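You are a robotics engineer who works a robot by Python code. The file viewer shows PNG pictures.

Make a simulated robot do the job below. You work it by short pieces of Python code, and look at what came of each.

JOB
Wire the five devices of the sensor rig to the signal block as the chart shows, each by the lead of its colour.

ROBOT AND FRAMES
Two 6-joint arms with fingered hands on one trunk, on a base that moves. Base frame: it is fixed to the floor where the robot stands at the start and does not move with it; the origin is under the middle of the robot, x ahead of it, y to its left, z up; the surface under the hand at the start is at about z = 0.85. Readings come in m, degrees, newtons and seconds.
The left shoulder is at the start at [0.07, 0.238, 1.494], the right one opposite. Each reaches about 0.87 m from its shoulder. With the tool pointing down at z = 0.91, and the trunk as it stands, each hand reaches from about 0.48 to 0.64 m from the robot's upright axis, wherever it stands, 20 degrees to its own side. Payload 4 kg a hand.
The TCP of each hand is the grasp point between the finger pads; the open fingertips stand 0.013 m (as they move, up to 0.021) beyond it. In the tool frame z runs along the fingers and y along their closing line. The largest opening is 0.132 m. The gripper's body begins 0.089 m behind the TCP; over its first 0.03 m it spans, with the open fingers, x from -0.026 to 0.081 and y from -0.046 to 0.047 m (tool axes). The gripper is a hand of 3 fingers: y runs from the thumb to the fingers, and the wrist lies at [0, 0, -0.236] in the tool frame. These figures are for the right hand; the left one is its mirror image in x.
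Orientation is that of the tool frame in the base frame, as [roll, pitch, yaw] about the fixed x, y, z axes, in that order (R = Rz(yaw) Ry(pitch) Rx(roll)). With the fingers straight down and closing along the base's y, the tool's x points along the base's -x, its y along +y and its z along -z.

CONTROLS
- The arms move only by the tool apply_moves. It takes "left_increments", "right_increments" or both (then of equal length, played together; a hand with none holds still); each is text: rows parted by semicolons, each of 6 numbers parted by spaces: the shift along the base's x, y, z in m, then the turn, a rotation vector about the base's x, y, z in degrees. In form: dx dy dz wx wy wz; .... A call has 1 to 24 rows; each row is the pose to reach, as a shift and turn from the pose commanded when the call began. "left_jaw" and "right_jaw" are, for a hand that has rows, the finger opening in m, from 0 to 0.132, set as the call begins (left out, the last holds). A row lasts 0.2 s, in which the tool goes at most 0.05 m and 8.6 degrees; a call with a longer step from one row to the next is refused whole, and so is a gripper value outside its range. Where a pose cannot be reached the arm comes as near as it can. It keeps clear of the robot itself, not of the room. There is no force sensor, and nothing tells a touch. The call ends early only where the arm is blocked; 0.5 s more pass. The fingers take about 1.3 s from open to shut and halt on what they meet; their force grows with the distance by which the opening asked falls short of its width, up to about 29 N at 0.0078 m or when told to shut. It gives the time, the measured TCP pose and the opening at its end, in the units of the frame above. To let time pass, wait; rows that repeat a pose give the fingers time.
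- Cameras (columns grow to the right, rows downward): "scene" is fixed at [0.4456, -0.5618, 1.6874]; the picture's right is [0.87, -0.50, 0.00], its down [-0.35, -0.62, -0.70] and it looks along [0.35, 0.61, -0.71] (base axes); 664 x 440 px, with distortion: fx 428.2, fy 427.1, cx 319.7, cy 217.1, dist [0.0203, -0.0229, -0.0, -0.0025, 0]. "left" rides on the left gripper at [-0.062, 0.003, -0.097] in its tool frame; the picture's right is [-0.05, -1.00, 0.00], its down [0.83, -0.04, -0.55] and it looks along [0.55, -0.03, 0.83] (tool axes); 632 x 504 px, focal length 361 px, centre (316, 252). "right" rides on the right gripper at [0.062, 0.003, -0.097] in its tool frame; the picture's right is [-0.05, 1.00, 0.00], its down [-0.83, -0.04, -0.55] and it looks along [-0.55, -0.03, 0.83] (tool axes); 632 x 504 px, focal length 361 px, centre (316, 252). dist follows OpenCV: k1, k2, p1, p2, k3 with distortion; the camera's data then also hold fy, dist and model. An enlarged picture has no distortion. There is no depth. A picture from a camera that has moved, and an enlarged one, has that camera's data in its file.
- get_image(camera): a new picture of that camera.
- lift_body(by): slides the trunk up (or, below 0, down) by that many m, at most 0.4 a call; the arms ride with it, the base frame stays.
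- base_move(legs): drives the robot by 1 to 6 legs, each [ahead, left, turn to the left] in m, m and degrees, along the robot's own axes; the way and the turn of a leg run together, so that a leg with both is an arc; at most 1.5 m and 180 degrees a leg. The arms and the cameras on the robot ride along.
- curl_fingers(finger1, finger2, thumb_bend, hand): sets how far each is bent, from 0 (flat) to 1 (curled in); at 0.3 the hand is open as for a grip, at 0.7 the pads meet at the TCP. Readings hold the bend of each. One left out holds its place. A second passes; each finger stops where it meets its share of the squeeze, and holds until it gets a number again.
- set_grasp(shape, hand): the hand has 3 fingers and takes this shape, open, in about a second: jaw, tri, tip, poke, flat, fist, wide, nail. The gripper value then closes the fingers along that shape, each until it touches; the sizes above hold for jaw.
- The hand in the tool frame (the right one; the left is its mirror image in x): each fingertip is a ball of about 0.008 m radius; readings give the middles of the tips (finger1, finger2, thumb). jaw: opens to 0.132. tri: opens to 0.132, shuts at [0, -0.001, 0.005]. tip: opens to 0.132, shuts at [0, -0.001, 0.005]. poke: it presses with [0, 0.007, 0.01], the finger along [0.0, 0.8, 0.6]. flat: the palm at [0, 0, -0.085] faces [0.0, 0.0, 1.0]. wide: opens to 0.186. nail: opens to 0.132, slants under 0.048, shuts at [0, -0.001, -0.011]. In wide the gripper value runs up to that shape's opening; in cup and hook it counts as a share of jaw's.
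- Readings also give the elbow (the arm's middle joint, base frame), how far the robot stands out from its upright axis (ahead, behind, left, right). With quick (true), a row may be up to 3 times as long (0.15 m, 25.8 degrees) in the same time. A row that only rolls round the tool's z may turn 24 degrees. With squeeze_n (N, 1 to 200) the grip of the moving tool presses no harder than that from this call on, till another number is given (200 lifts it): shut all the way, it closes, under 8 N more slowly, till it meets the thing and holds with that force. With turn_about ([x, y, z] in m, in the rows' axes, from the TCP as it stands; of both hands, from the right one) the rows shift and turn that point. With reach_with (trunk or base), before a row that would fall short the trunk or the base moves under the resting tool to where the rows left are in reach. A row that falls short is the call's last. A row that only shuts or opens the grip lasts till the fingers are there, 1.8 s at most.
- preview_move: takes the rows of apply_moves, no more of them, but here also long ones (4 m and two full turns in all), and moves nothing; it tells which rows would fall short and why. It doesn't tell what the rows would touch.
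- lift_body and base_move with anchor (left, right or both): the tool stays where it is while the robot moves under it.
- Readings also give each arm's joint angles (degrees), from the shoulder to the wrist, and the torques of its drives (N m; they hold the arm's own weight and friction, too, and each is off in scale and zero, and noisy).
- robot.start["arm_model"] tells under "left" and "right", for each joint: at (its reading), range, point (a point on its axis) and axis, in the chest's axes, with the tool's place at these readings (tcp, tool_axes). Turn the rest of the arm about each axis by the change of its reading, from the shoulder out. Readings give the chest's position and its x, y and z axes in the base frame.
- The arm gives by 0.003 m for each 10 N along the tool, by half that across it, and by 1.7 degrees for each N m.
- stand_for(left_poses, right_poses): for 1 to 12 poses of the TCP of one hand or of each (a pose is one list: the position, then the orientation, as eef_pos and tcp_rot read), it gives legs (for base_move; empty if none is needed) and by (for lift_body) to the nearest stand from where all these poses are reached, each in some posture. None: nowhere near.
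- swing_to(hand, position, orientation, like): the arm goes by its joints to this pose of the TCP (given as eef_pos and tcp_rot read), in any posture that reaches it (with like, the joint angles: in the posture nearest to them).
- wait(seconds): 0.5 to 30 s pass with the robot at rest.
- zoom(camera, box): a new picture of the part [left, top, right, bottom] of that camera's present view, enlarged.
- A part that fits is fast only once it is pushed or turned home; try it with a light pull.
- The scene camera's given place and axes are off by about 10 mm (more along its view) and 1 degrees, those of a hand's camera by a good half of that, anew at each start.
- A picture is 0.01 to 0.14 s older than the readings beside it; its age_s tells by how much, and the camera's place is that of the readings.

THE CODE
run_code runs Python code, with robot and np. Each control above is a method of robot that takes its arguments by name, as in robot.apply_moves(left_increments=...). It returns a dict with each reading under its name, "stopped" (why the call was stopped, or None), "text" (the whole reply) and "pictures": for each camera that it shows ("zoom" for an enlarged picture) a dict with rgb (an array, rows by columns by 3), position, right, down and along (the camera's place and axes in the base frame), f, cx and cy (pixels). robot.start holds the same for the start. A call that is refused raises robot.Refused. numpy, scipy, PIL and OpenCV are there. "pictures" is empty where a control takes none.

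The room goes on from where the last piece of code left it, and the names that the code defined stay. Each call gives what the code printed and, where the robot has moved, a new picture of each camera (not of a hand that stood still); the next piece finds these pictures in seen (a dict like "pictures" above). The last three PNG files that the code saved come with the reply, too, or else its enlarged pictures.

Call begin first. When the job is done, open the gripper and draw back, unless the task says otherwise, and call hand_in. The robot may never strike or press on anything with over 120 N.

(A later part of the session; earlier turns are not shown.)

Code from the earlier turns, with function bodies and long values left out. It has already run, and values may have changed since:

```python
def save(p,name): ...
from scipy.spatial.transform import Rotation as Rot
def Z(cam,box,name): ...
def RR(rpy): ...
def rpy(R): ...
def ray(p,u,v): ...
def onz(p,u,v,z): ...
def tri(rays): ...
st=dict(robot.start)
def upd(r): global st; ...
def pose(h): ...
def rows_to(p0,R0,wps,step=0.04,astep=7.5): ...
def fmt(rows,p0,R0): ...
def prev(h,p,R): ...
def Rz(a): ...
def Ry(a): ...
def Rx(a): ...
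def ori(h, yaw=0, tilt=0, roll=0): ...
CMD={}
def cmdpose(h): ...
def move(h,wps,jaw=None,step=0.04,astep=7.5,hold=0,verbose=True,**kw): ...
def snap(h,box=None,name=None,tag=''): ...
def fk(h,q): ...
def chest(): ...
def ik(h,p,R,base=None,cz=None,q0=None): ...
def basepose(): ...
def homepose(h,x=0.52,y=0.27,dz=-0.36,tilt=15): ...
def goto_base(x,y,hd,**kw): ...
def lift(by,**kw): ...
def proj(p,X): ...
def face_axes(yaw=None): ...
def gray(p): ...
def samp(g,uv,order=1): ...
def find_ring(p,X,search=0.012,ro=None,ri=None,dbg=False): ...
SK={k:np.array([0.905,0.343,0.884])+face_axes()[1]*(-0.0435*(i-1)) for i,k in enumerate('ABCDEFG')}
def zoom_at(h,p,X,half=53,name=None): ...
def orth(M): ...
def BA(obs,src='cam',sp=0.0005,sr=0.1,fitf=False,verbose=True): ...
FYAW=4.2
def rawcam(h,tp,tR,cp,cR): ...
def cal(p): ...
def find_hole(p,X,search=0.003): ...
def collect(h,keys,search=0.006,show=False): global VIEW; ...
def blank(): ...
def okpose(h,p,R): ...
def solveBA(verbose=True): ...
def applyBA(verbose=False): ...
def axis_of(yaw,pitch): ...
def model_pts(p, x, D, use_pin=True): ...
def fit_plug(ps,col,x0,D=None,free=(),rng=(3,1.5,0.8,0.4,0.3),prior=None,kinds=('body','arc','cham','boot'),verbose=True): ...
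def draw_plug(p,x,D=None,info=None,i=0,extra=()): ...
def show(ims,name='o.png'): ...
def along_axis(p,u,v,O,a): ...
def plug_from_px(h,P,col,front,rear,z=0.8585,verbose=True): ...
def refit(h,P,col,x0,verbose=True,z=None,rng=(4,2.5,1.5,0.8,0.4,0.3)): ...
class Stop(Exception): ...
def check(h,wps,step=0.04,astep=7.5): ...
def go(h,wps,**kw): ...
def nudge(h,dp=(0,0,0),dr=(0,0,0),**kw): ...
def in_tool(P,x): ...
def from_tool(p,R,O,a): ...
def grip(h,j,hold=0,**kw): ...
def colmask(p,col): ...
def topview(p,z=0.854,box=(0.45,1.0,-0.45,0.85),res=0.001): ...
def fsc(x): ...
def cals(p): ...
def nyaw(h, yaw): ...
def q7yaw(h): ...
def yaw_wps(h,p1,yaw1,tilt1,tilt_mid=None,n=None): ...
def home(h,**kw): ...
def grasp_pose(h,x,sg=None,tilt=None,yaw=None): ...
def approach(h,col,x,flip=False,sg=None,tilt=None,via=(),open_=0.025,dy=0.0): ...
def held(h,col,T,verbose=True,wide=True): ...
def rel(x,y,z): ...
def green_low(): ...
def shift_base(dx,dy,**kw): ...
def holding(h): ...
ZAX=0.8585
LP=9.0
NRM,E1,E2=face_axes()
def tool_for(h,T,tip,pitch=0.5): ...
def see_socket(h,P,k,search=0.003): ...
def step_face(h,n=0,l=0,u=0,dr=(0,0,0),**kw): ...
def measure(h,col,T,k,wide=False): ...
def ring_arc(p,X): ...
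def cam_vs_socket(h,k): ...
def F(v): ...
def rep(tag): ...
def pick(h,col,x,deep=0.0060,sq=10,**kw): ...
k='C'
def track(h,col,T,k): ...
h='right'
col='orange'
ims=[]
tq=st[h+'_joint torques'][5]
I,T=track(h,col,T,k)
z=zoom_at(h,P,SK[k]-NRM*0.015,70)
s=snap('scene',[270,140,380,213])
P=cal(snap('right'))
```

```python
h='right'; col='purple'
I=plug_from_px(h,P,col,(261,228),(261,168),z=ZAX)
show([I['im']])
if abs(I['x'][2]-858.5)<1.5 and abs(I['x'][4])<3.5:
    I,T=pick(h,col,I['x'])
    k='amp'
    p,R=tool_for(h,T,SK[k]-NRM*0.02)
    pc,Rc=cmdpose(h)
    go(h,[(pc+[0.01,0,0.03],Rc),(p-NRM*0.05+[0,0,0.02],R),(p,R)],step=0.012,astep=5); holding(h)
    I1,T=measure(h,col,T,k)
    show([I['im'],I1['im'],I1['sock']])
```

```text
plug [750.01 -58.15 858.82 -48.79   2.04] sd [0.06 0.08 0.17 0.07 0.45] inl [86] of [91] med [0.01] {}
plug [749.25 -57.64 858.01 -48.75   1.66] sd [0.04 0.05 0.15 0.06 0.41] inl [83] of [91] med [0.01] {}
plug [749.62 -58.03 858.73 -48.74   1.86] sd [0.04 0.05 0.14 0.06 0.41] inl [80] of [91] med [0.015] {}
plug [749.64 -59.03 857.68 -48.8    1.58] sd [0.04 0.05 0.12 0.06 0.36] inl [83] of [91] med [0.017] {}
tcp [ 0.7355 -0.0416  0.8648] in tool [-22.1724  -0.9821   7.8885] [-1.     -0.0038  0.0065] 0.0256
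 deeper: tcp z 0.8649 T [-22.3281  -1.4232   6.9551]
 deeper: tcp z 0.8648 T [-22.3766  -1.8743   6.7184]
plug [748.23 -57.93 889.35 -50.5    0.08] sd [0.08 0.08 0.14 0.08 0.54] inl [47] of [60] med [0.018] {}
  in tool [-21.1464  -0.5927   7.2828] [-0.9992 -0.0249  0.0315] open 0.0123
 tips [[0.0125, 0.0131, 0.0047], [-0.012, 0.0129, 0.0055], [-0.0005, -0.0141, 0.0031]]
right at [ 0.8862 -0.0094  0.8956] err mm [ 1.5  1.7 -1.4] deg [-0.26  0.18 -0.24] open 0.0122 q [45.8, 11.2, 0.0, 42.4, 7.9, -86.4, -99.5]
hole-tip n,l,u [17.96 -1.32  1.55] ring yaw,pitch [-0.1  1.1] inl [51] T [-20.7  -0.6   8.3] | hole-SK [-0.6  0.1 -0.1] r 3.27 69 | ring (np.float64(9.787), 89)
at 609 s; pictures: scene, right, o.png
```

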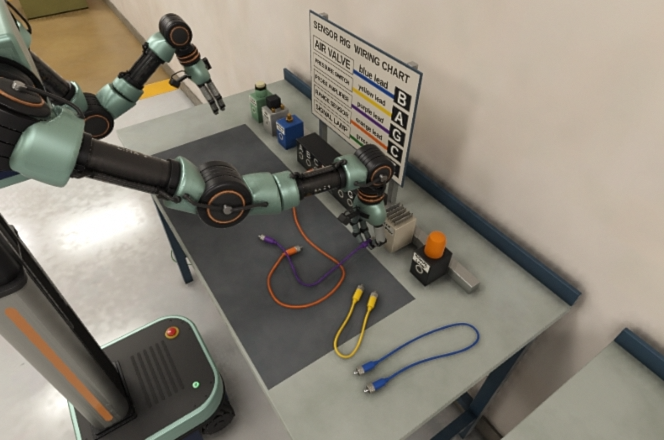

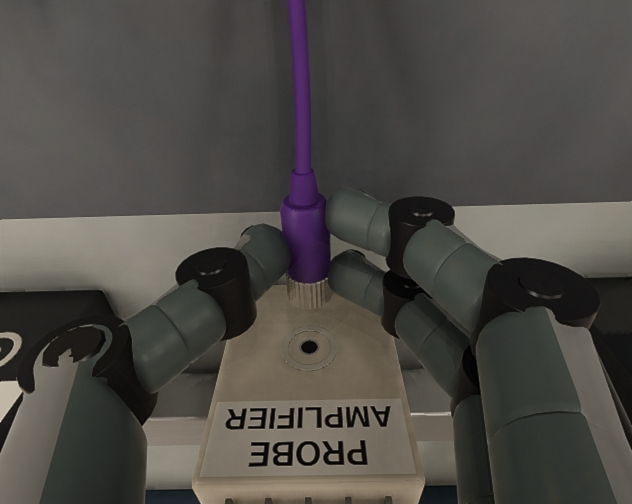

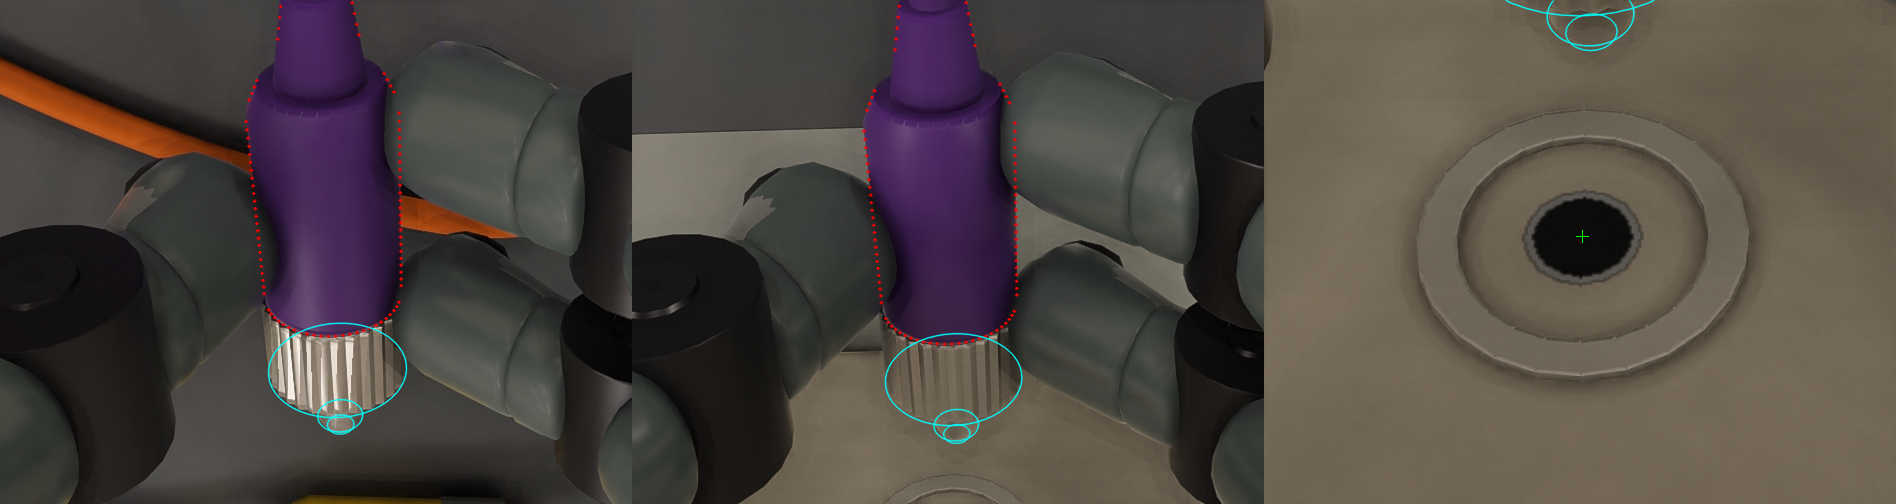

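```python
def tq(h): return st[h+'_joint torques'][5]
def ubias(h,T): return np.clip(0.5*T[0][2]*1000-3.3,-0.3,1.1) if h=='right' else UBL(T)
def UBL(T): return np.clip(0.5*T[0][2]*1000-3.4,-0.3,1.0)
def enter(h,col,T,k,sq=200):
    grip(h,0.0,squeeze_n=sq,hold=2); ims=[]
    I,T=measure(h,col,T,k,wide=True); e=I['e']
    dr=E2*(-(I['x'][3]-FYAW))*(abs(I['x'][3]-FYAW)>1.2)
    if np.any(dr): 
        step_face(h,0,0,0,dr=dr); I,T=measure(h,col,T,k); e=I['e']
    step_face(h,e[0]-7.5,e[1],e[2]-ubias(h,T),step=0.005)
    for att in range(3):
        I,T=measure(h,col,T,k); e=I['e']; T0=T; tq0=tq(h)
        step_face(h,e[0]-2.0,e[1],e[2]-ubias(h,T),step=0.003)
        I,T=track(h,col,T,k); ims=[I['sock']]
        l=I['l0'] if np.isfinite(I['l0']) else I['e'][1]*0.5
        n=2.2; ok=False
        for i in range(4):
            step_face(h,n,np.clip(l*0.8,-1.2,1.2)); holding(h); I,T=track(h,col,T,k); ims.append(I['sock']); n=1.5; l=0
            dep=I['n0'] if np.isfinite(I['n0']) else I['e'][0]+1
            if T[0][2]-T0[0][2]>0.0016 or abs(I['x'][4])>4.5 or abs(I['x'][3]-FYAW)>3.5: print('plug is being levered'); break
            if dep<-2.9 and I['e'][0]<-3.2: ok=True; break
            if abs(tq(h)-tq0)>1.6 and dep>-2.0: print('jam at the face'); break
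        if ok: return True,T,ims,tq0
        step_face(h,-(7.5+max(0,-I['e'][0])+max(0,F((cmdpose(h)[0]-I['P']['mp'])*1000)[0]*0.5)),step=0.004); holding(h)
    return False,T,ims,tq0
def seat(h,col,T,k,tq0,maxtq=4.8):
    ims=[]; last=None; T0=T; same=0
    for i in range(10):
        # keep the hand level with the plug
        step_face(h,1.6); holding(h); I,T=track(h,col,T,k); ims.append(I['sock'])
        dep=I['n0'] if np.isfinite(I['n0']) else I['e'][0]+1
        if T[0][2]-T0[0][2]>0.002 or abs(I['x'][4])>5: print('slipping'); break
        if dep<-8.7 and last is not None and abs(dep-last)<0.25 and abs(tq(h)-tq0)>2.0: print('at the stop'); break
        if abs(tq(h)-tq0)>maxtq: print('firm'); break
        last=dep
    return T,ims,I
def pull_release(h,col,T,k,tq0,open_=0.024):
    sg=np.sign(tq(h)-tq0); step_face(h,-abs(tq(h)-tq0)/0.5)
    I,T=track(h,col,T,k); back=0
    for i in range(3):
        if sg*(tq(h)-tq0)<-0.5: break
        step_face(h,-1.3); back+=1.3; I,T=track(h,col,T,k)
    step_face(h,abs(tq(h)-tq0)/0.5*0.8)
    grip(h,open_,hold=2)
    I,T=held(h,col,T,verbose=False); I,T=track(h,col,T,k)
    return I,T
def leave(h,k):
    step_face(h,-3,0,0); step_face(h,-7,0,45,step=0.01)
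    P=cal(snap(h)); z=zoom_at(h,P,SK[k]-NRM*0.015,70); return z['rgb']
ok,T,ims,tq0=enter(h,col,T,k); print(ok)
if ok:
    T,ims2,I=seat(h,col,T,k,tq0); ims=[ims[0],ims[-1],ims2[-1]]
show(ims[-3:])
```

```text
hole-tip n,l,u [17.99 -1.26  1.04] ring yaw,pitch [0.1 1.5] inl [47] T [-21.3  -0.7   7. ] | hole-SK [-0.6 -0.  -0.4] r 3.27 70 | ring (np.float64(9.792), 90)
hole-tip n,l,u [ 8.51 -0.33  1.02] ring yaw,pitch [0.1 1.1] inl [45] T [-21.6  -0.5   7.7] | hole-SK [0.2 0.  0.5] r 3.25 70 | ring (np.float64(9.706), 78)
t 614.4 read n,l,u [ 0.96 -0.99 -1.53] image n0,l -0.48 -1.15 yaw,pitch [0.2 1.5] inl [45] T [-21.4  -0.6   7.2] lag [-1.8 -2.5 -0.1] tq [16.96, 0.66, -1.18, 6.39, -0.21, 0.13]
t 615.6 read n,l,u [-1.31  0.32 -1.44] image n0,l -2.57 0.11 yaw,pitch [0.2 1.3] inl [44] T [-21.4  -0.7   7.3] lag [-1.9 -2.2 -0.1] tq [17.53, 1.65, -0.67, 5.92, -0.17, 0.15]
t 616.5 read n,l,u [-1.7   0.74  1.01] image n0,l -1.25 -0.02 yaw,pitch [-0.1 -0.4] inl [43] T [-21.3  -0.8   8. ] lag [-0.9 -1.9  1.3] tq [19.06, 0.77, -0.58, 7.2, -0.06, 0.44]
t 617.4 read n,l,u [-3.37  0.1   0.57] image n0,l -2.34 -0.01 yaw,pitch [-0.1 -1.4] inl [44] T [-21.1  -0.8   8.5] lag [-1.2 -2.6  0.2] tq [20.31, 0.12, -0.78, 7.75, 0.04, 0.98]
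t 617.8 read n,l,u [-3.62  0.11  0.43] image n0,l -2.71 -0.03 yaw,pitch [-0.  -0.6] inl [45] T [-21.1  -0.7   8.1] lag [ 0.  -2.5  0.6] tq [19.46, 0.33, -1.16, 7.89, 0.04, 1.04]
hole-tip n,l,u [ 6.96 -0.44  1.35] ring yaw,pitch [-0.1  0.1] inl [46] T [-21.3  -0.8   7.8] | hole-SK [-0.5 -0.7  1. ] r 3.28 70 | ring (np.float64(9.788), 75)
t 620.0 read n,l,u [2.35 0.79 0.03] image n0,l 1.52 -0.43 yaw,pitch [0.1 0.6] inl [43] T [-21.4  -0.8   7.7] lag [ 0.1 -2.3  1.6] tq [17.29, 1.31, -1.29, 6.63, -0.16, 0.04]
t 620.6 read n,l,u [-0.91  1.24  0.6 ] image n0,l -0.42 0.09 yaw,pitch [ 0.9 -1.4] inl [41] T [-21.4  -0.3   9.3] lag [-0.9 -1.5  0.2] tq [17.62, 1.61, -0.64, 6.48, -0.2, 0.21]
t 621.3 read n,l,u [-1.55 -0.09  0.53] image n0,l -1.31 0.05 yaw,pitch [ 0.7 -0.8] inl [42] T [-21.3  -0.4   9.2] lag [-0.1 -3.   0.4] tq [17.39, 1.24, -0.64, 6.09, -0.29, 0.5]
t 621.8 read n,l,u [-3.34 -0.1  -0.29] image n0,l -2.57 0.01 yaw,pitch [ 0.5 -0.1] inl [43] T [-21.3  -0.4   9. ] lag [-0.5 -3.1 -0.1] tq [18.04, 0.69, -1.13, 6.32, -0.08, 0.81]
t 622.2 read n,l,u [-3.75 -0.27  0.79] image n0,l -3.15 -0.01 yaw,pitch [ 1.  -1.1] inl [42] T [-21.1  -0.3   9.3] lag [ 0.4 -3.   0.5] tq [19.38, 0.91, -1.17, 7.32, -0.18, 1.4]
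True
t 622.8 read n,l,u [-5.   0.8  1.3] image n0,l -4.28 -0.02 yaw,pitch [ 1.1 -1. ] inl [41] T [-21.1  -0.1   9.2] lag [ 0.8 -1.8  1. ] tq [20.14, 1.37, -1.31, 7.36, -0.24, 1.62]
t 623.3 read n,l,u [-5.25  1.03  0.88] image n0,l -4.80 -0.03 yaw,pitch [1.4 0.5] inl [41] T [-21.   -0.    8.8] lag [ 2.  -1.4  1.2] tq [20.88, 1.24, -0.84, 8.17, -0.2, 1.94]
t 624.4 read n,l,u [-5.17  0.23  0.49] image n0,l -4.95 -0.02 yaw,pitch [1.3 0.2] inl [39] T [-21.   -0.1   9.1] lag [ 3.7 -2.2  0.6] tq [20.44, 1.37, -0.54, 8.56, 0.01, 1.77]
t 624.7 read n,l,u [-5.24  0.06  0.32] image n0,l -4.96 -0.05 yaw,pitch [1.4 0.3] inl [40] T [-21.  -0.   9.] lag [ 5.2 -2.3  0.5] tq [21.05, 0.38, -1.2, 8.75, -0.04, 1.75]
!! right stopped None [-0.0069  0.0021 -0.0001] [-0.0724  0.2963  0.1688]
time: 625.2
left_eef_pos: [0.7237, 0.602, 1.0108]
left_tcp_rot: [-179.9, -15.0, 4.1]
left_opening: 0.0498
left_shape: jaw
left_bend: [0.55, 0.55, 0.55]
left_fingertips: [[-0.0118, 0.0327, 0.0056], [0.0115, 0.0328, 0.0059], [0.0004, -0.0346, 0.004]]
left_joint angles: [16.7, 7.6, 0.0, 110.8, 8.1, -112.2, -87.1]
left_joint torques: [11.81, 2.49, 0.0, 5.55, 0.13, 0.11, 0.18]
left_elbow: [0.393, 0.587
t 625.2 read n,l,u [-5.3   0.14  0.28] image n0,l -5.03 -0.08 yaw,pitch [ 1.3 -0.1] inl [39] T [-20.8  -0.1   9.2] lag [-0.1  0.2  0.1] tq [21.82, 0.08, -0.74, 9.06, 0.03, 2.37]
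t 625.7 read n,l,u [-6.21  0.01  0.59] image n0,l -5.20 -0.07 yaw,pitch [ 0.6 -0.7] inl [40] T [-20.8  -0.3   9.5] lag [ 0.6 -0.3  0.1] tq [21.41, -0.58, -1.01, 9.3, 0.31, 2.19]
t 626.1 read n,l,u [-6.21  0.18  0.66] image n0,l -5.19 -0.04 yaw,pitch [ 0.8 -0.7] inl [40] T [-20.8  -0.2   9.4] lag [ 2.2 -0.   0.1] tq [21.86, 0.68, -1.06, 8.95, 0.21, 2.3]
t 626.9 read n,l,u [-6.29  0.1   0.91] image n0,l -5.19 -0.03 yaw,pitch [ 0.6 -1.3] inl [41] T [-20.7  -0.4   9.7] lag [ 3.6 -0.3  0. ] tq [21.97, -0.03, -1.09, 9.04, 0.37, 2.5]
t 627.6 read n,l,u [-6.19  0.17  0.72] image n0,l -5.68 -0.04 yaw,pitch [ 0.6 -0.2] inl [41] T [-20.7  -0.4   9.4] lag [ 5.4 -0.2  0.4] tq [22.02, -0.51, -0.89, 9.3, 0.27, 2.26]
!! right stopped None [-0.0066  0.0002 -0.0005] [-0.2679 -0.3288 -0.0113]
time: 628.1
left_eef_pos: [0.7255, 0.6003, 1.0111]
left_tcp_rot: [-179.9, -15.0, 4.1]
left_opening: 0.0498
left_shape: jaw
left_bend: [0.55, 0.55, 0.55]
left_fingertips: [[-0.0118, 0.0327, 0.0056], [0.0115, 0.0328, 0.0059], [0.0004, -0.0346, 0.004]]
left_joint angles: [16.5, 7.6, 0.0, 110.6, 8.0, -111.8, -87.1]
left_joint torques: [11.63, 1.87, -0.02, 5.33, 0.09, 0.21, 0.15]
left_elbow: [0.3931, 0
t 628.1 read n,l,u [-6.23  0.12  0.71] image n0,l -5.69 -0.05 yaw,pitch [ 0.6 -0.3] inl [40] T [-20.6  -0.4   9.5] lag [ 0.3  0.4 -0.1] tq [21.98, -0.53, -0.6, 9.22, 0.34, 2.48]
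at 628 s; pictures: scene, right, o.png
```

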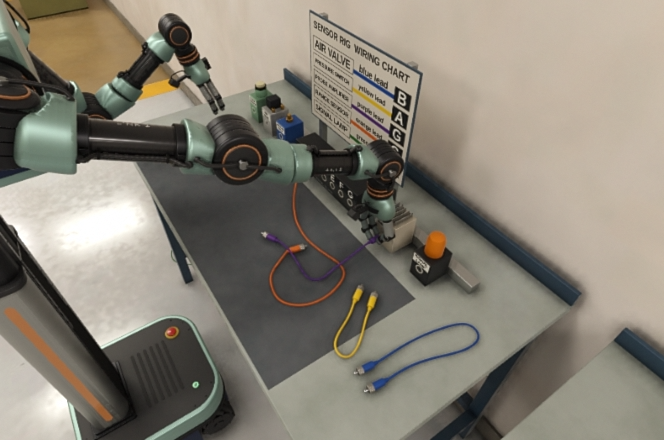

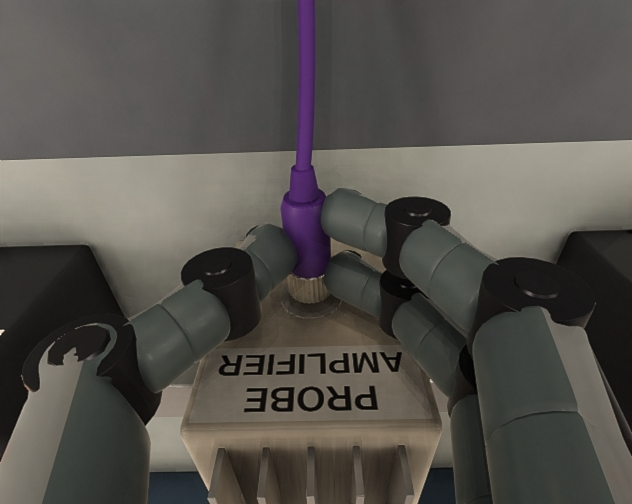

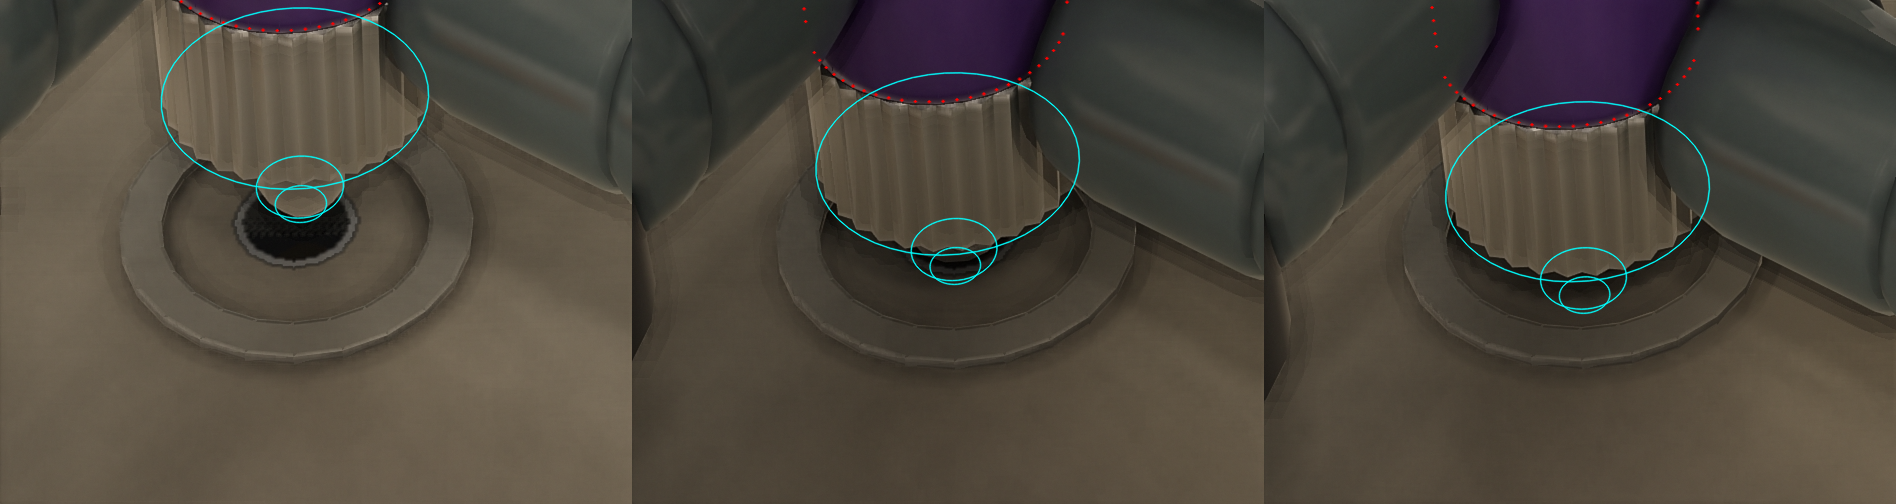

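```python
print(st['text'])
a=snap('scene',[335,190,445,263]); b=snap('right',[300,200,630,463])
show([a['rgb'],b['rgb']])
```

```text
time: 628.1
left_eef_pos: [0.7255, 0.6003, 1.0111]
left_tcp_rot: [-179.9, -15.0, 4.1]
left_opening: 0.0498
left_shape: jaw
left_bend: [0.55, 0.55, 0.55]
left_fingertips: [[-0.0118, 0.0327, 0.0056], [0.0115, 0.0328, 0.0059], [0.0004, -0.0346, 0.004]]
left_joint angles: [16.5, 7.6, 0.0, 110.6, 8.0, -111.8, -87.1]
left_joint torques: [11.63, 1.87, -0.02, 5.33, 0.09, 0.21, 0.15]
left_elbow: [0.3931, 0.5866, 1.0741]
right_eef_pos: [0.9116, -0.0091, 0.8985]
right_tcp_rot: [-179.6, 2.3, -174.2]
right_opening: 0.0111
right_shape: jaw
right_bend: [0.68, 0.68, 0.67]
right_fingertips: [[0.0122, 0.012, 0.0042], [-0.0132, 0.0125, 0.0053], [0.0013, -0.0132, 0.0021]]
right_joint angles: [61.7, 10.4, 0.0, 12.6, 5.2, -72.4, -102.2]
right_joint torques: [21.98, -0.53, -0.6, 9.22, 0.34, 2.48, 0.09]
right_elbow: [0.6039, 0.0287, 1.2463]
right joints allow a turn about the tool's z of: [270.0, -70.0]
trunk travel left (down, up): [-0.815, 0.125]
robot x, y, heading: [0.2218, 0.2967, 4.0]
stands out: [0.7, 0.27, 0.34, 0.412]
chest position: [0.2248, 0.2965, 1.3703]
chest axes: [[0.9975, 0.0706, -0.0012], [-0.0706, 0.9975, 0.0001], [0.0013, 0.0, 1.0]]
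at 628 s; pictures: o.png
```

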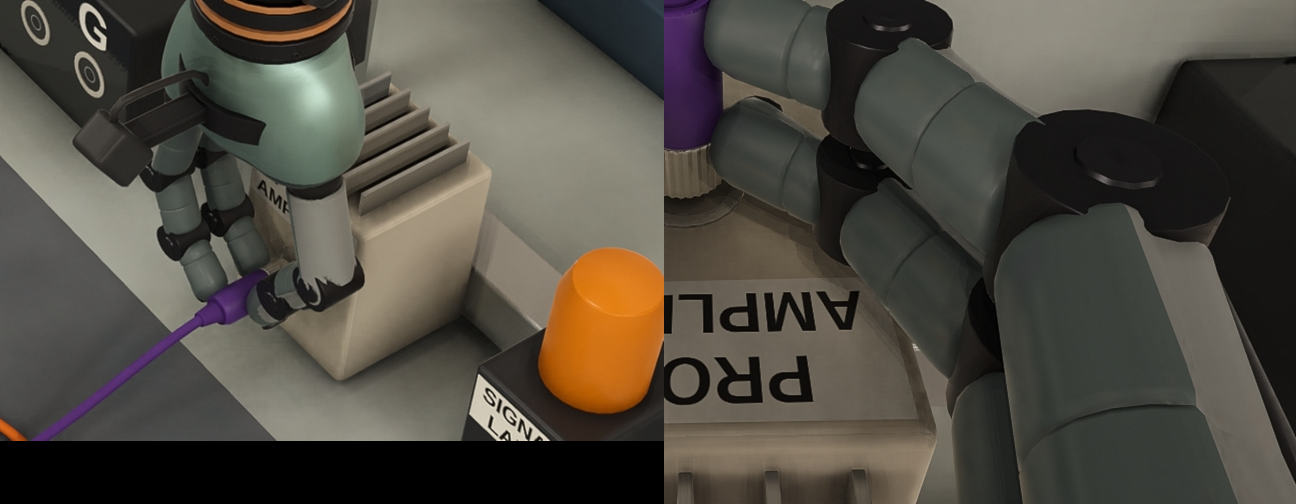

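```python
for i in range(8):
    step_face(h,-2.0,0,-0.3 if i<4 else 0); holding(h); I,T=track(h,col,T,k); print(st[h+'_joint angles'][3])
    if tq(h)<0.35: break
show([I['sock'],I['im']])
```

```text
t 628.6 read n,l,u [-6.18  0.23  0.95] image n0,l -5.48 -0.04 yaw,pitch [ 0.4 -0.8] inl [40] T [-20.6  -0.4   9.7] lag [-1.6  0.5 -0.4] tq [21.6, -0.06, -0.89, 9.51, 0.42, 2.33]
15.8
t 629.1 read n,l,u [-6.29  0.27  0.55] image n0,l -5.59 -0.06 yaw,pitch [ 0.5 -0.8] inl [41] T [-20.8  -0.4   9.9] lag [-3.4  0.5 -1.2] tq [19.94, 1.01, -0.94, 8.56, 0.27, 1.38]
22.5
t 629.7 read n,l,u [-6.9   0.45  0.69] image n0,l -5.82 -0.06 yaw,pitch [ 0.6 -0.3] inl [42] T [-21.1  -0.5  10. ] lag [-5.8  0.7 -1.3] tq [18.53, 1.63, -0.89, 6.53, 0.05, 0.36]
25.3
!! right stopped None [0.0073 0.0006 0.0018] [ 0.1707 -0.6862  0.1046]
time: 632.0
left_eef_pos: [0.7263, 0.6019, 1.0106]
left_tcp_rot: [-179.9, -14.9, 4.1]
left_opening: 0.0498
left_shape: jaw
left_bend: [0.55, 0.55, 0.55]
left_fingertips: [[-0.0118, 0.0327, 0.0056], [0.0115, 0.0328, 0.0059], [0.0004, -0.0346, 0.004]]
left_joint angles: [16.5, 7.6, 0.0, 110.9, 8.1, -112.1, -87.1]
left_joint torques: [10.63, 2.2, 0.01, 5.55, 0.12, 0.14, 0.17]
left_elbow: [0.3923, 0.5
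t 632.0 read n,l,u [-6.3   0.05  0.76] image n0,l -5.54 -0.05 yaw,pitch [ 0.6 -1.2] inl [41] T [-21.2  -0.5  10.4] lag [ 0.3  0.4 -0.3] tq [16.62, 2.16, -0.91, 6.3, -0.07, -0.48]
28.3
at 633 s; pictures: scene, o.png
```

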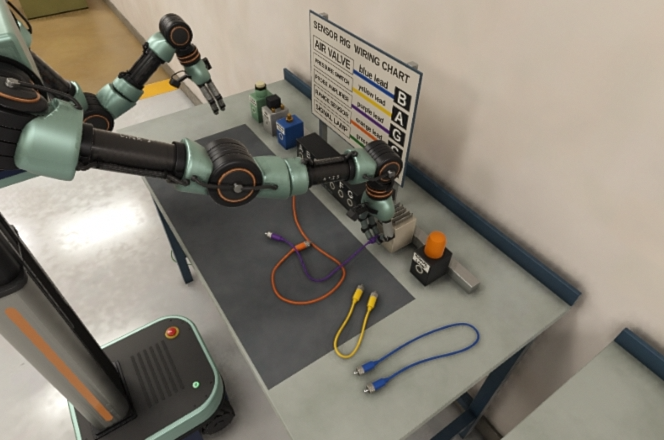

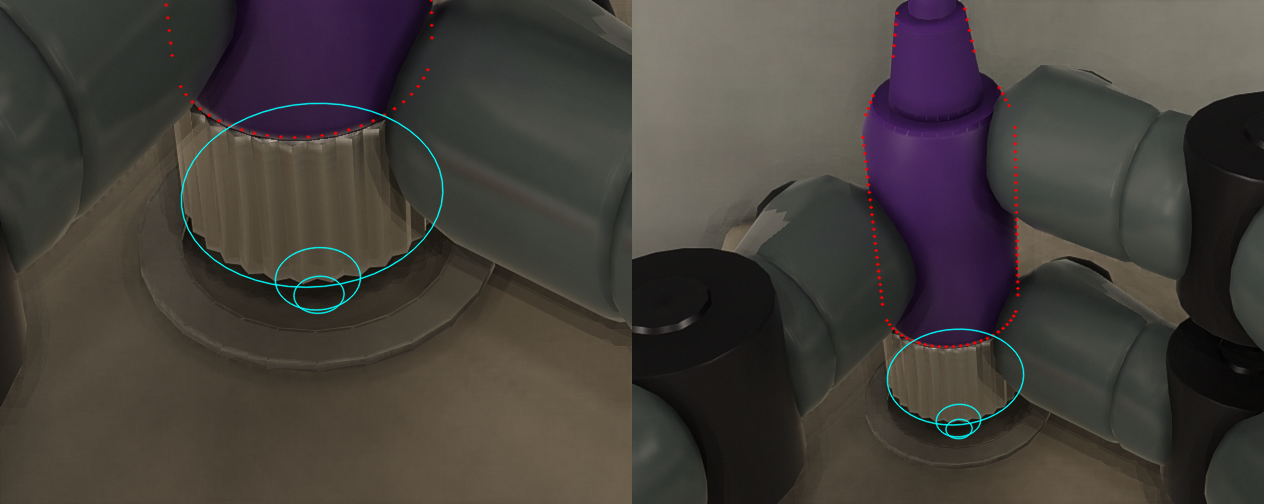

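```python
def move(h,wps,jaw=None,step=0.04,astep=7.5,hold=0,verbose=True,tol=0.013,**kw):
    if isinstance(wps,tuple): wps=[wps]
    wps=[(np.array(p,float),R) for p,R in wps]
    p0,R0=cmdpose(h)
    rows=rows_to(p0,R0,wps,step,astep)
    rows+= [rows[-1]]*hold
    r=None
    while rows:
        ch,rows=rows[:24],rows[24:]
        a={h+'_increments':fmt(ch,p0,R0)}; a.update(kw)
        if jaw is not None: a[h+'_jaw']=jaw
        r=upd(robot.apply_moves(**a))
        p0,R0=ch[-1]; CMD[h]=(p0,R0)
        pm,Rm=pose(h)
        e=pm-p0; ea=Rot.from_matrix(Rm@R0.T).as_rotvec(degrees=True)
        short=[k_ for k_ in r if 'out of reach' in k_]
        if r['stopped'] or short or np.linalg.norm(e)>tol or np.linalg.norm(ea)>3:
            print('!!',h,'stopped',r['stopped'],[r[k_] for k_ in short],e,ea); CMD.pop(h); break
    if verbose: print(h,'at',pm,'err mm',np.round(e*1000,1),'open',st[h+'_opening'],'q',st[h+'_joint angles'])
    return r
step_face(h,1.0); grip(h,0.03,hold=2)
step_face(h,-8)
lift(-0.08,anchor='right'); print(st[h+'_joint angles'])
def regrip(h,col,k,depth,sg=-24.0,zt=0.0052):
    # plug stands in socket k with its pin 'depth' mm in
    x0=np.r_[(SK[k]+NRM*(depth-LP)/1000)*1000,FYAW,0]; R=ori(h,FYAW,2)
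    for it in range(3):
        P=cal(snap(h)); I=refit(h,P,col,x0,rng=(2.5,1.5,0.8,0.4)); T=in_tool(P,I['x'])
        o=I['x'][:3]/1000; d=o-P['position']; o=P['position']+d*(SK[k][2]-P['position'][2])/d[2]
        gp=o+NRM*sg/1000-R@np.array([0,-0.0005,zt]); dp=gp-P['mp']; dr=Rot.from_matrix(R@P['mR'].T).as_rotvec(degrees=True)
        print(' regrip offset',np.round(F(dp*1000),1),np.round(dr,1))
        if np.abs(dp).max()<0.0008 and np.abs(dr).max()<0.8: break
        nudge(h,dp,dr*(np.abs(dr)>0.5),step=0.004)
    P=cal(snap(h)); I=refit(h,P,col,x0,rng=(2.5,1.5,0.8,0.4)); T=in_tool(P,I['x']); tq0=tq(h)
    grip(h,0.0,squeeze_n=200,hold=2)
    I,T=held(h,col,T); I,T=track(h,col,T,k)
    return I,T,tq0
I,T,tq0=regrip(h,col,k,5.5)
print(ik(h,pose(h)[0]+NRM*0.02,pose(h)[1]))
T,ims2,I=seat(h,col,T,k,tq0)
show([ims2[0],ims2[-1],I['im']])
```

```text
lift None [0.2259, 0.2957, 1.2895]
[49.0, 12.2, 0.0, 51.4, 8.2, -97.9, -99.4]
plug [931.89  -7.71 889.47   4.8    1.59] sd [0.07 0.02 0.11 0.06 0.35] inl [87] of [91] med [0.016] {}
 regrip offset [ 6.1  0.6 -3.7] [ 0.1  0.9 -1.7]
plug [932.46  -8.52 889.43   4.78   2.  ] sd [0.06 0.03 0.12 0.07 0.36] inl [84] of [91] med [0.019] {}
 regrip offset [ 0.5 -0.2  0.9] [ 0.2 -0.2  0.2]
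plug [932.18  -8.57 889.85   4.73   1.76] sd [0.06 0.03 0.13 0.07 0.37] inl [84] of [91] med [0.019] {}
 regrip offset [ 0.4 -0.  -0.1] [ 0.2 -0.2  0.2]
plug [932.16  -8.56 889.81   4.75   1.63] sd [0.06 0.03 0.12 0.07 0.37] inl [85] of [91] med [0.023] {}
plug [931.14  -7.62 889.78   3.13   1.25] sd [0.11 0.06 0.19 0.12 0.72] inl [47] of [56] med [0.032] {}
  in tool [-25.2404  -0.3219   5.9761] [-0.9999 -0.0154  0.0069] open 0.0101
t 641.1 read n,l,u [-5.35 -0.11  0.4 ] image n0,l -5.71 -0.21 yaw,pitch [-0.7  2.2] inl [47] T [-25.4  -0.2   5.8] lag [ 1.5 -0.5  1.9] tq [19.15, 1.34, -1.08, 7.04, -0.13, 0.67]
(array([ 61.,  11.,  28.,   5., -88., -99.]), 0.0)
t 641.9 read n,l,u [-5.79 -0.34  0.45] image n0,l -5.44 -0.21 yaw,pitch [-0.6  1.3] inl [44] T [-25.2  -0.1   6.1] lag [ 2.5 -0.6  1.5] tq [19.91, 1.45, -1.0, 8.03, -0.26, 1.69]
t 643.0 read n,l,u [-5.86 -0.4   0.41] image n0,l -5.64 -0.20 yaw,pitch [-0.5  1.7] inl [46] T [-25.2  -0.1   5.9] lag [ 4.  -0.7  1.7] tq [20.52, 0.95, -1.0, 8.34, -0.09, 1.89]
t 643.5 read n,l,u [-6.4  -0.85 -0.5 ] image n0,l -5.80 -0.20 yaw,pitch [-0.6  1.8] inl [44] T [-24.9  -0.1   5.7] lag [ 4.8 -1.2  1. ] tq [22.12, 0.72, -0.88, 9.05, -0.01, 2.73]
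t 644.2 read n,l,u [-6.97  0.45  0.39] image n0,l -7.42 0.41 yaw,pitch [-0.5  1.5] inl [44] T [-25.   -0.1   5.8] lag [5.8 0.2 1.7] tq [23.28, 0.54, -0.99, 9.73, -0.01, 3.34]
t 645.6 read n,l,u [-9.3  -0.38  1.15] image n0,l -8.74 -0.13 yaw,pitch [-0.9  1.3] inl [44] T [-24.9  -0.2   5.8] lag [ 5.  -0.8  2.4] tq [22.29, 0.07, -1.09, 9.21, 0.13, 2.55]
t 646.1 read n,l,u [-10.9   -0.15   0.05] image n0,l -10.06 -0.20 yaw,pitch [-0.6  1.9] inl [47] T [-25.   -0.2   5.6] lag [ 5.1 -0.6  1.6] tq [21.93, 0.71, -0.92, 8.87, 0.0, 2.61]
t 647.2 read n,l,u [-10.65  -0.02   0.52] image n0,l -10.02 -0.22 yaw,pitch [-0.3  0.7] inl [47] T [-24.8  -0.1   6.1] lag [ 6.8 -0.3  1.4] tq [23.86, 0.14, -0.8, 10.0, 0.2, 3.4]
at the stop
at 647 s; pictures: scene, right, left, o.png
```

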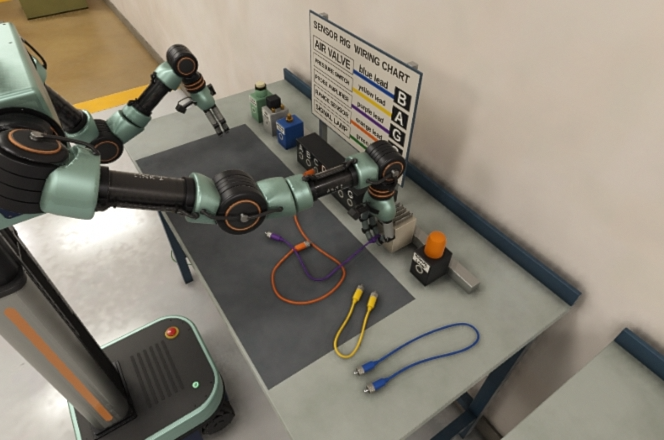

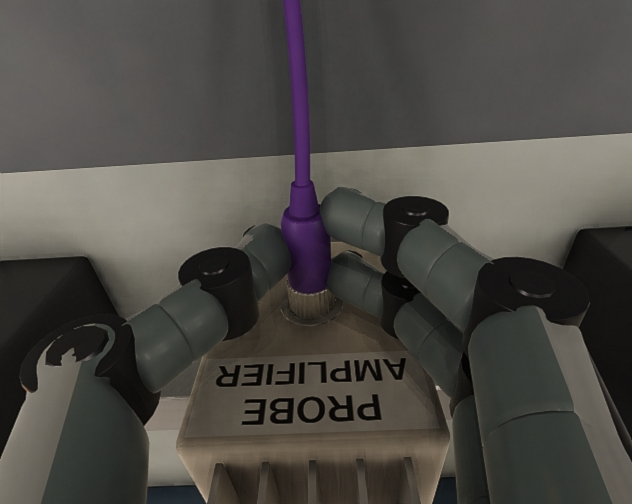

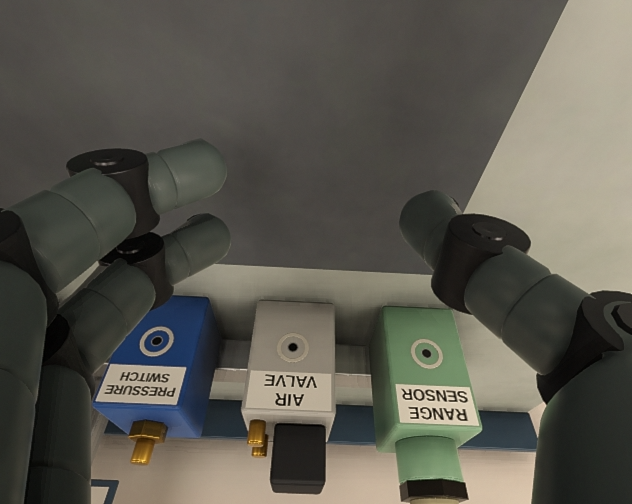

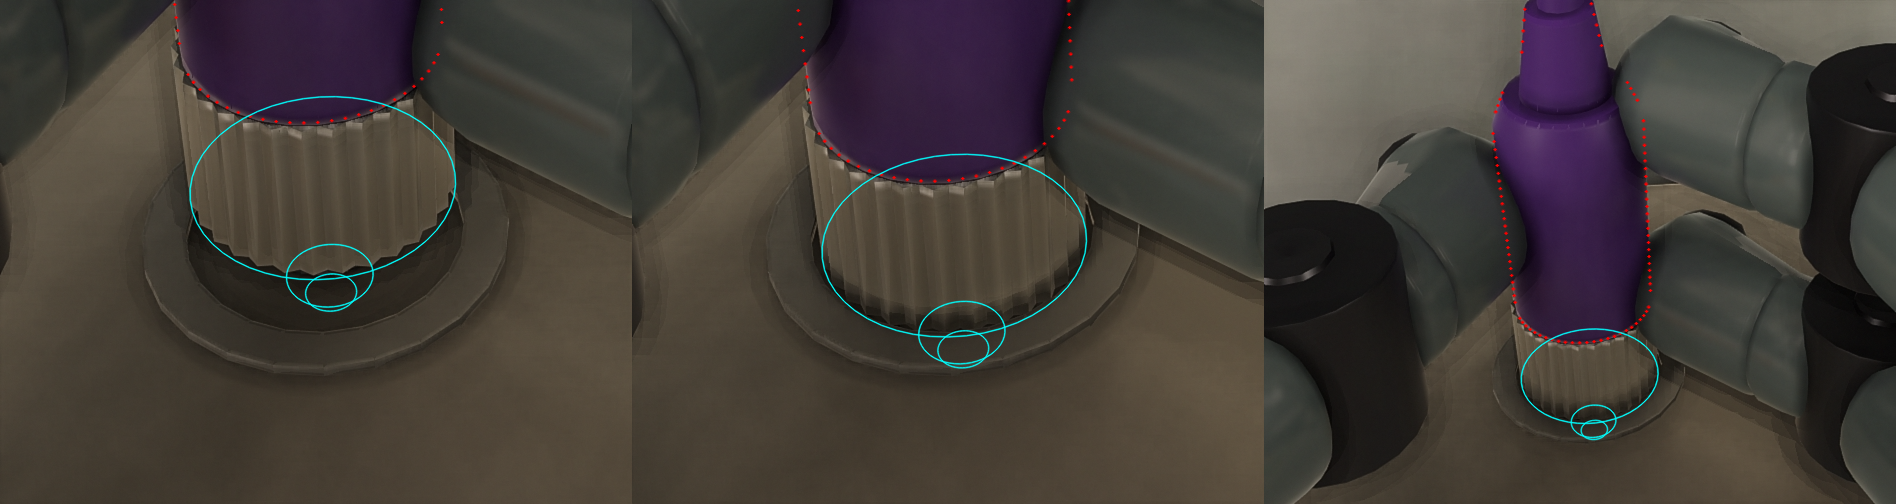

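```python
I,T=pull_release(h,col,T,k,tq0)
a=leave(h,k)
step_face(h,-70,40,20,step=0.03)
lift(0.04)
go(h,([0.72,0.10,0.98],ori(h,4,8)),jaw=0.10)
show([a,topview(cals(snap('scene',[200,170,420,390])),box=(0.5,0.97,-0.3,0.35))])
```

```text
t 647.8 read n,l,u [-10.62  -0.35   0.86] image n0,l -10.04 -0.15 yaw,pitch [-0.4  0.7] inl [46] T [-25.2  -0.2   6.2] lag [ 0.8 -0.7  1.8] tq [20.04, 0.86, -1.16, 8.25, 0.39, 1.31]
t 650.2 read n,l,u [-10.34   0.39   0.21] image n0,l -10.02 -0.10 yaw,pitch [-0.5  0.7] inl [46] T [-25.3  -0.2   6.2] lag [-0.1  0.   1.2] tq [18.16, 1.94, -0.78, 7.29, 0.02, 0.13]
t 650.7 read n,l,u [-10.79  -0.13   1.04] image n0,l -10.01 -0.12 yaw,pitch [-0.6  0.7] inl [46] T [-25.6  -0.3   6.3] lag [-1.6 -0.6  1.9] tq [16.55, 1.26, -0.98, 6.04, 0.1, -0.68]
t 652.8 read n,l,u [-10.77   0.3   -0.34] image n0,l -10.36 -0.08 yaw,pitch [-0.3  2. ] inl [85] T [-25.9  -0.6   6.3] lag [ 0.1 -0.5  0.8] tq [17.47, 1.16, -0.77, 6.49, -0.09, 0.14]
!! right stopped None ['row 3 (row 3: joint 5 at its end (1 is at the shoulder); short by 0.022 m and 0.0 degrees)'] [ 0.0198 -0.0088 -0.0065] [ 0.0068  0.2379 -0.3007]
lift None [0.2284, 0.2964, 1.3278]
right hand would fall short: row 1 (row 1: joint 5 at its end (1 is at the shoulder); short by 0.151 m and 6.0 degrees; the last pose is in reach with the trunk moved by 0.05 m; with reach_with the robot looks for a place from which the rows are in reach)
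right fingertips at the last pose, as now bent (base frame): [[0.707, 0.119, 0.973], [0.731, 0.121, 0.977], [0.722, 0.079, 0.976]]
Traceback (most recent call last):
  File "code79", line 6, in <module>
    go(h,([0.72,0.10,0.98],ori(h,4,8)),jaw=0.10)
    ~~^^^^^^^^^^^^^^^^^^^^^^^^^^^^^^^^^^^^^^^^^^
  File "code23", line 11, in go
    if not ok: print(t); raise Stop('unreachable')
                         ^^^^^^^^^^^^^^^^^^^^^^^^^
Stop: unreachable
at 657 s; pictures: scene, right, left, 1116_zoom.png, 1117_zoom.png, 1121_zoom.png
```

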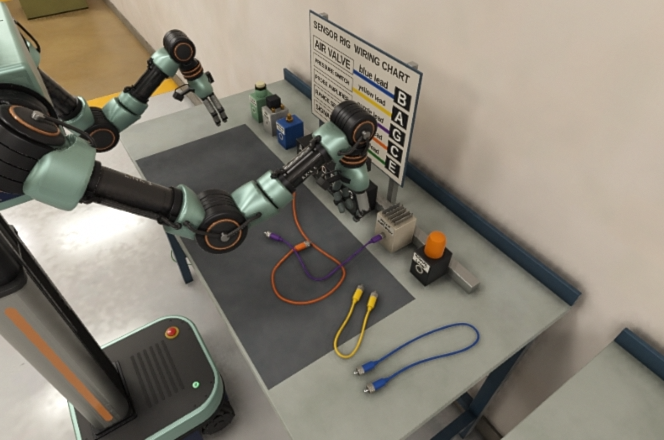

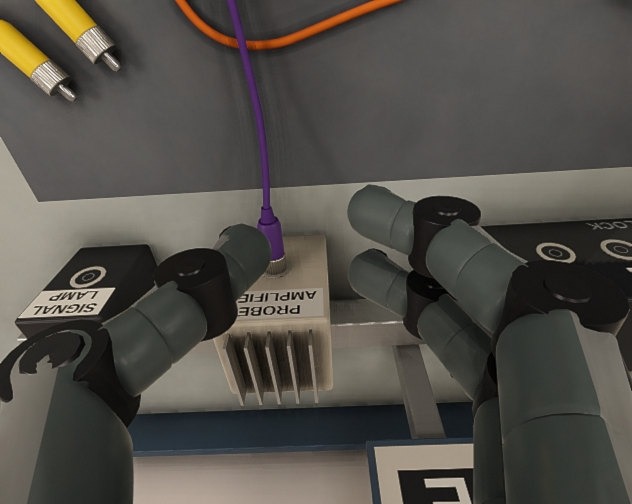

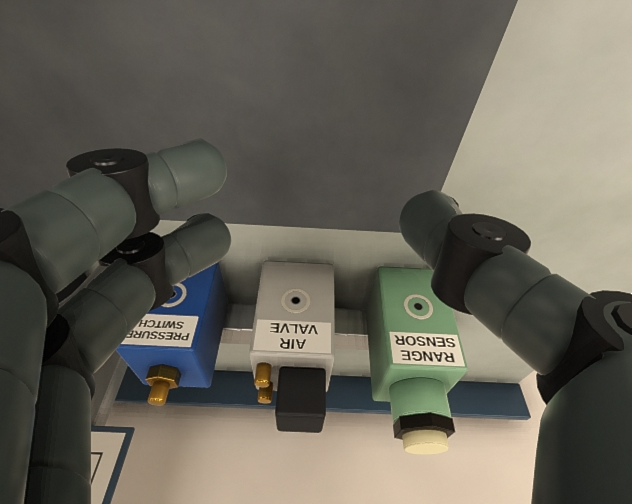

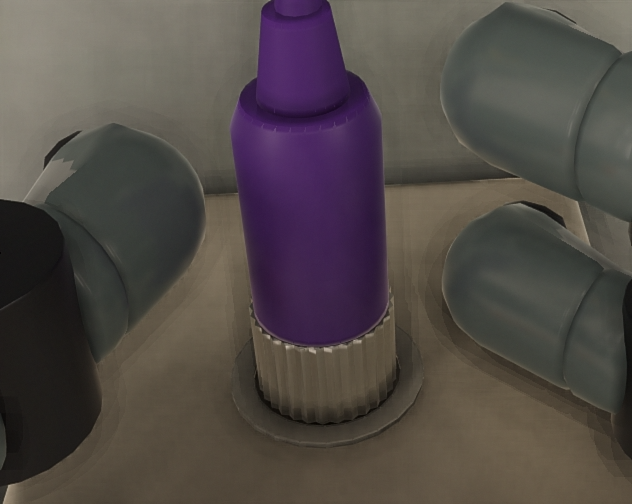

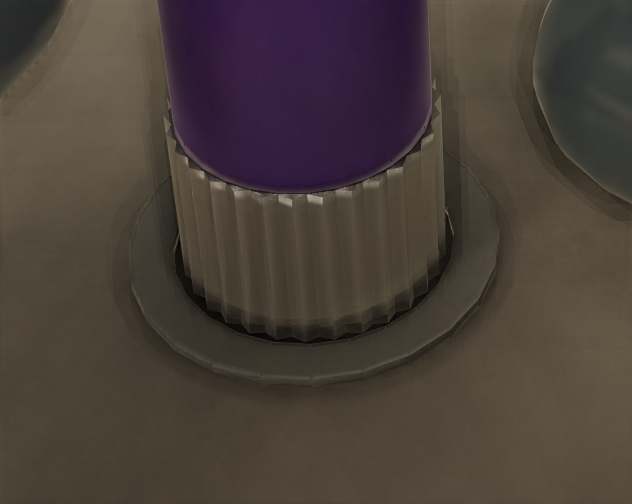

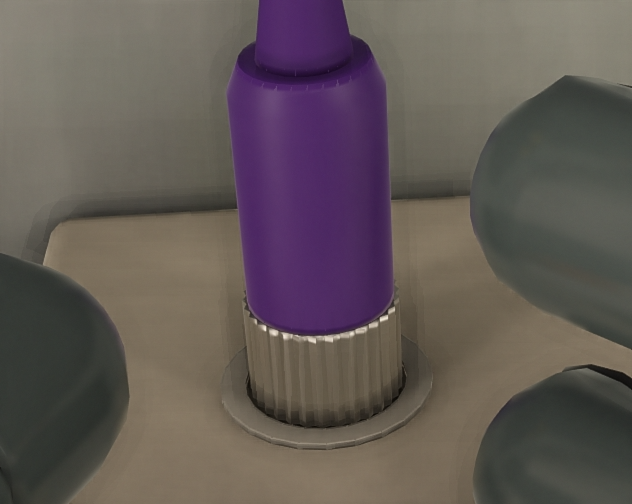

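```python
lift(0.12)
go(h,([0.68,0.10,0.985],ori(h,4,3)),jaw=0.10)
P=cal(snap(h))
show([topview(P,box=(0.55,0.9,-0.15,0.3),res=0.0007),topview(cals(snap('scene',[200,170,420,390])),box=(0.5,0.97,-0.3,0.35))])
```

```text
lift None [0.2268, 0.2963, 1.4479]
right hand would fall short: row 1 (row 1: joint 5 at its end (1 is at the shoulder); short by 0.216 m and 1.0 degrees; another posture of the arm reaches the last pose; with reach_with the robot looks for a place from which the rows are in reach)
right fingertips at the last pose, as now bent (base frame): [[0.668, 0.119, 0.979], [0.692, 0.12, 0.981], [0.683, 0.079, 0.981]]
Traceback (most recent call last):
  File "code80", line 3, in <module>
    go(h,([0.68,0.10,0.985],ori(h,4,3)),jaw=0.10)
    ~~^^^^^^^^^^^^^^^^^^^^^^^^^^^^^^^^^^^^^^^^^^^
  File "code23", line 11, in go
    if not ok: print(t); raise Stop('unreachable')
                         ^^^^^^^^^^^^^^^^^^^^^^^^^
Stop: unreachable
at 659 s; pictures: scene, right, left
```

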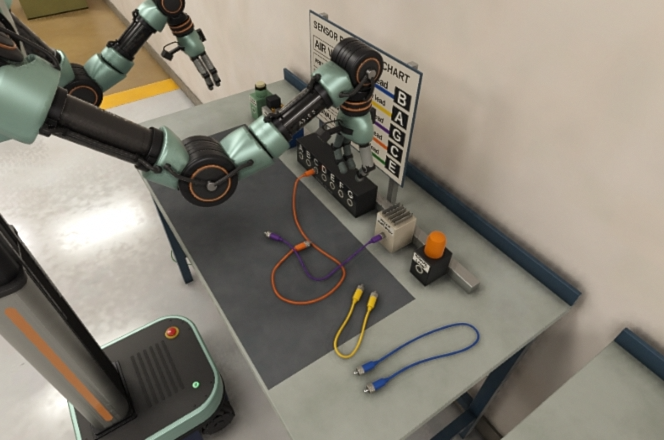

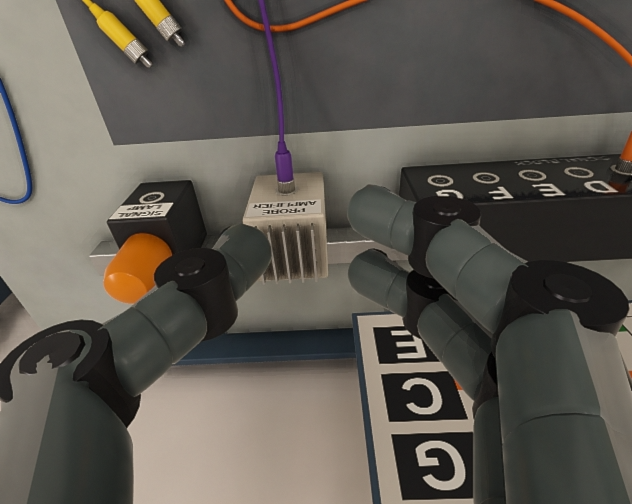

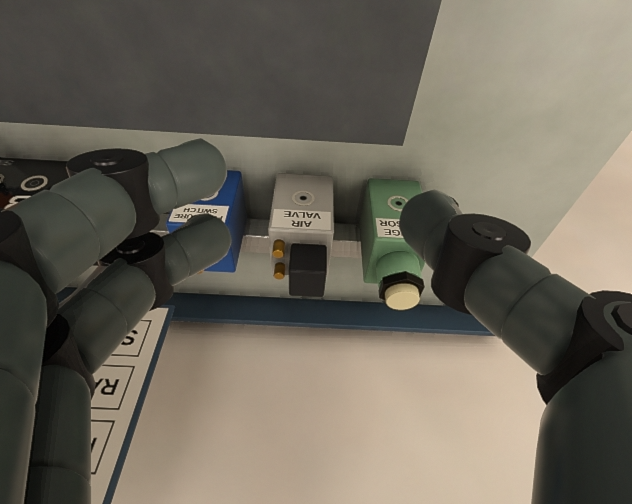

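```python
p,R=cmdpose(h)
go(h,[(p+[0,0,-0.015],ori(h,4,14)),([0.76,0.07,1.03],ori(h,4,14)),([0.68,0.10,0.985],ori(h,4,3))],jaw=0.10)
P=cal(snap(h))
show([topview(P,box=(0.55,0.9,-0.15,0.3),res=0.0007),topview(cals(snap('scene',[200,170,420,390])),box=(0.5,0.97,-0.3,0.35))])
```

```text
right at [0.6813 0.0976 0.9826] err mm [ 1.3 -2.4 -2.4] open 0.0988 q [4.2, -1.9, 0.0, 107.4, -2.2, -108.4, -90.5]
at 662 s; pictures: scene, right, o.png
```

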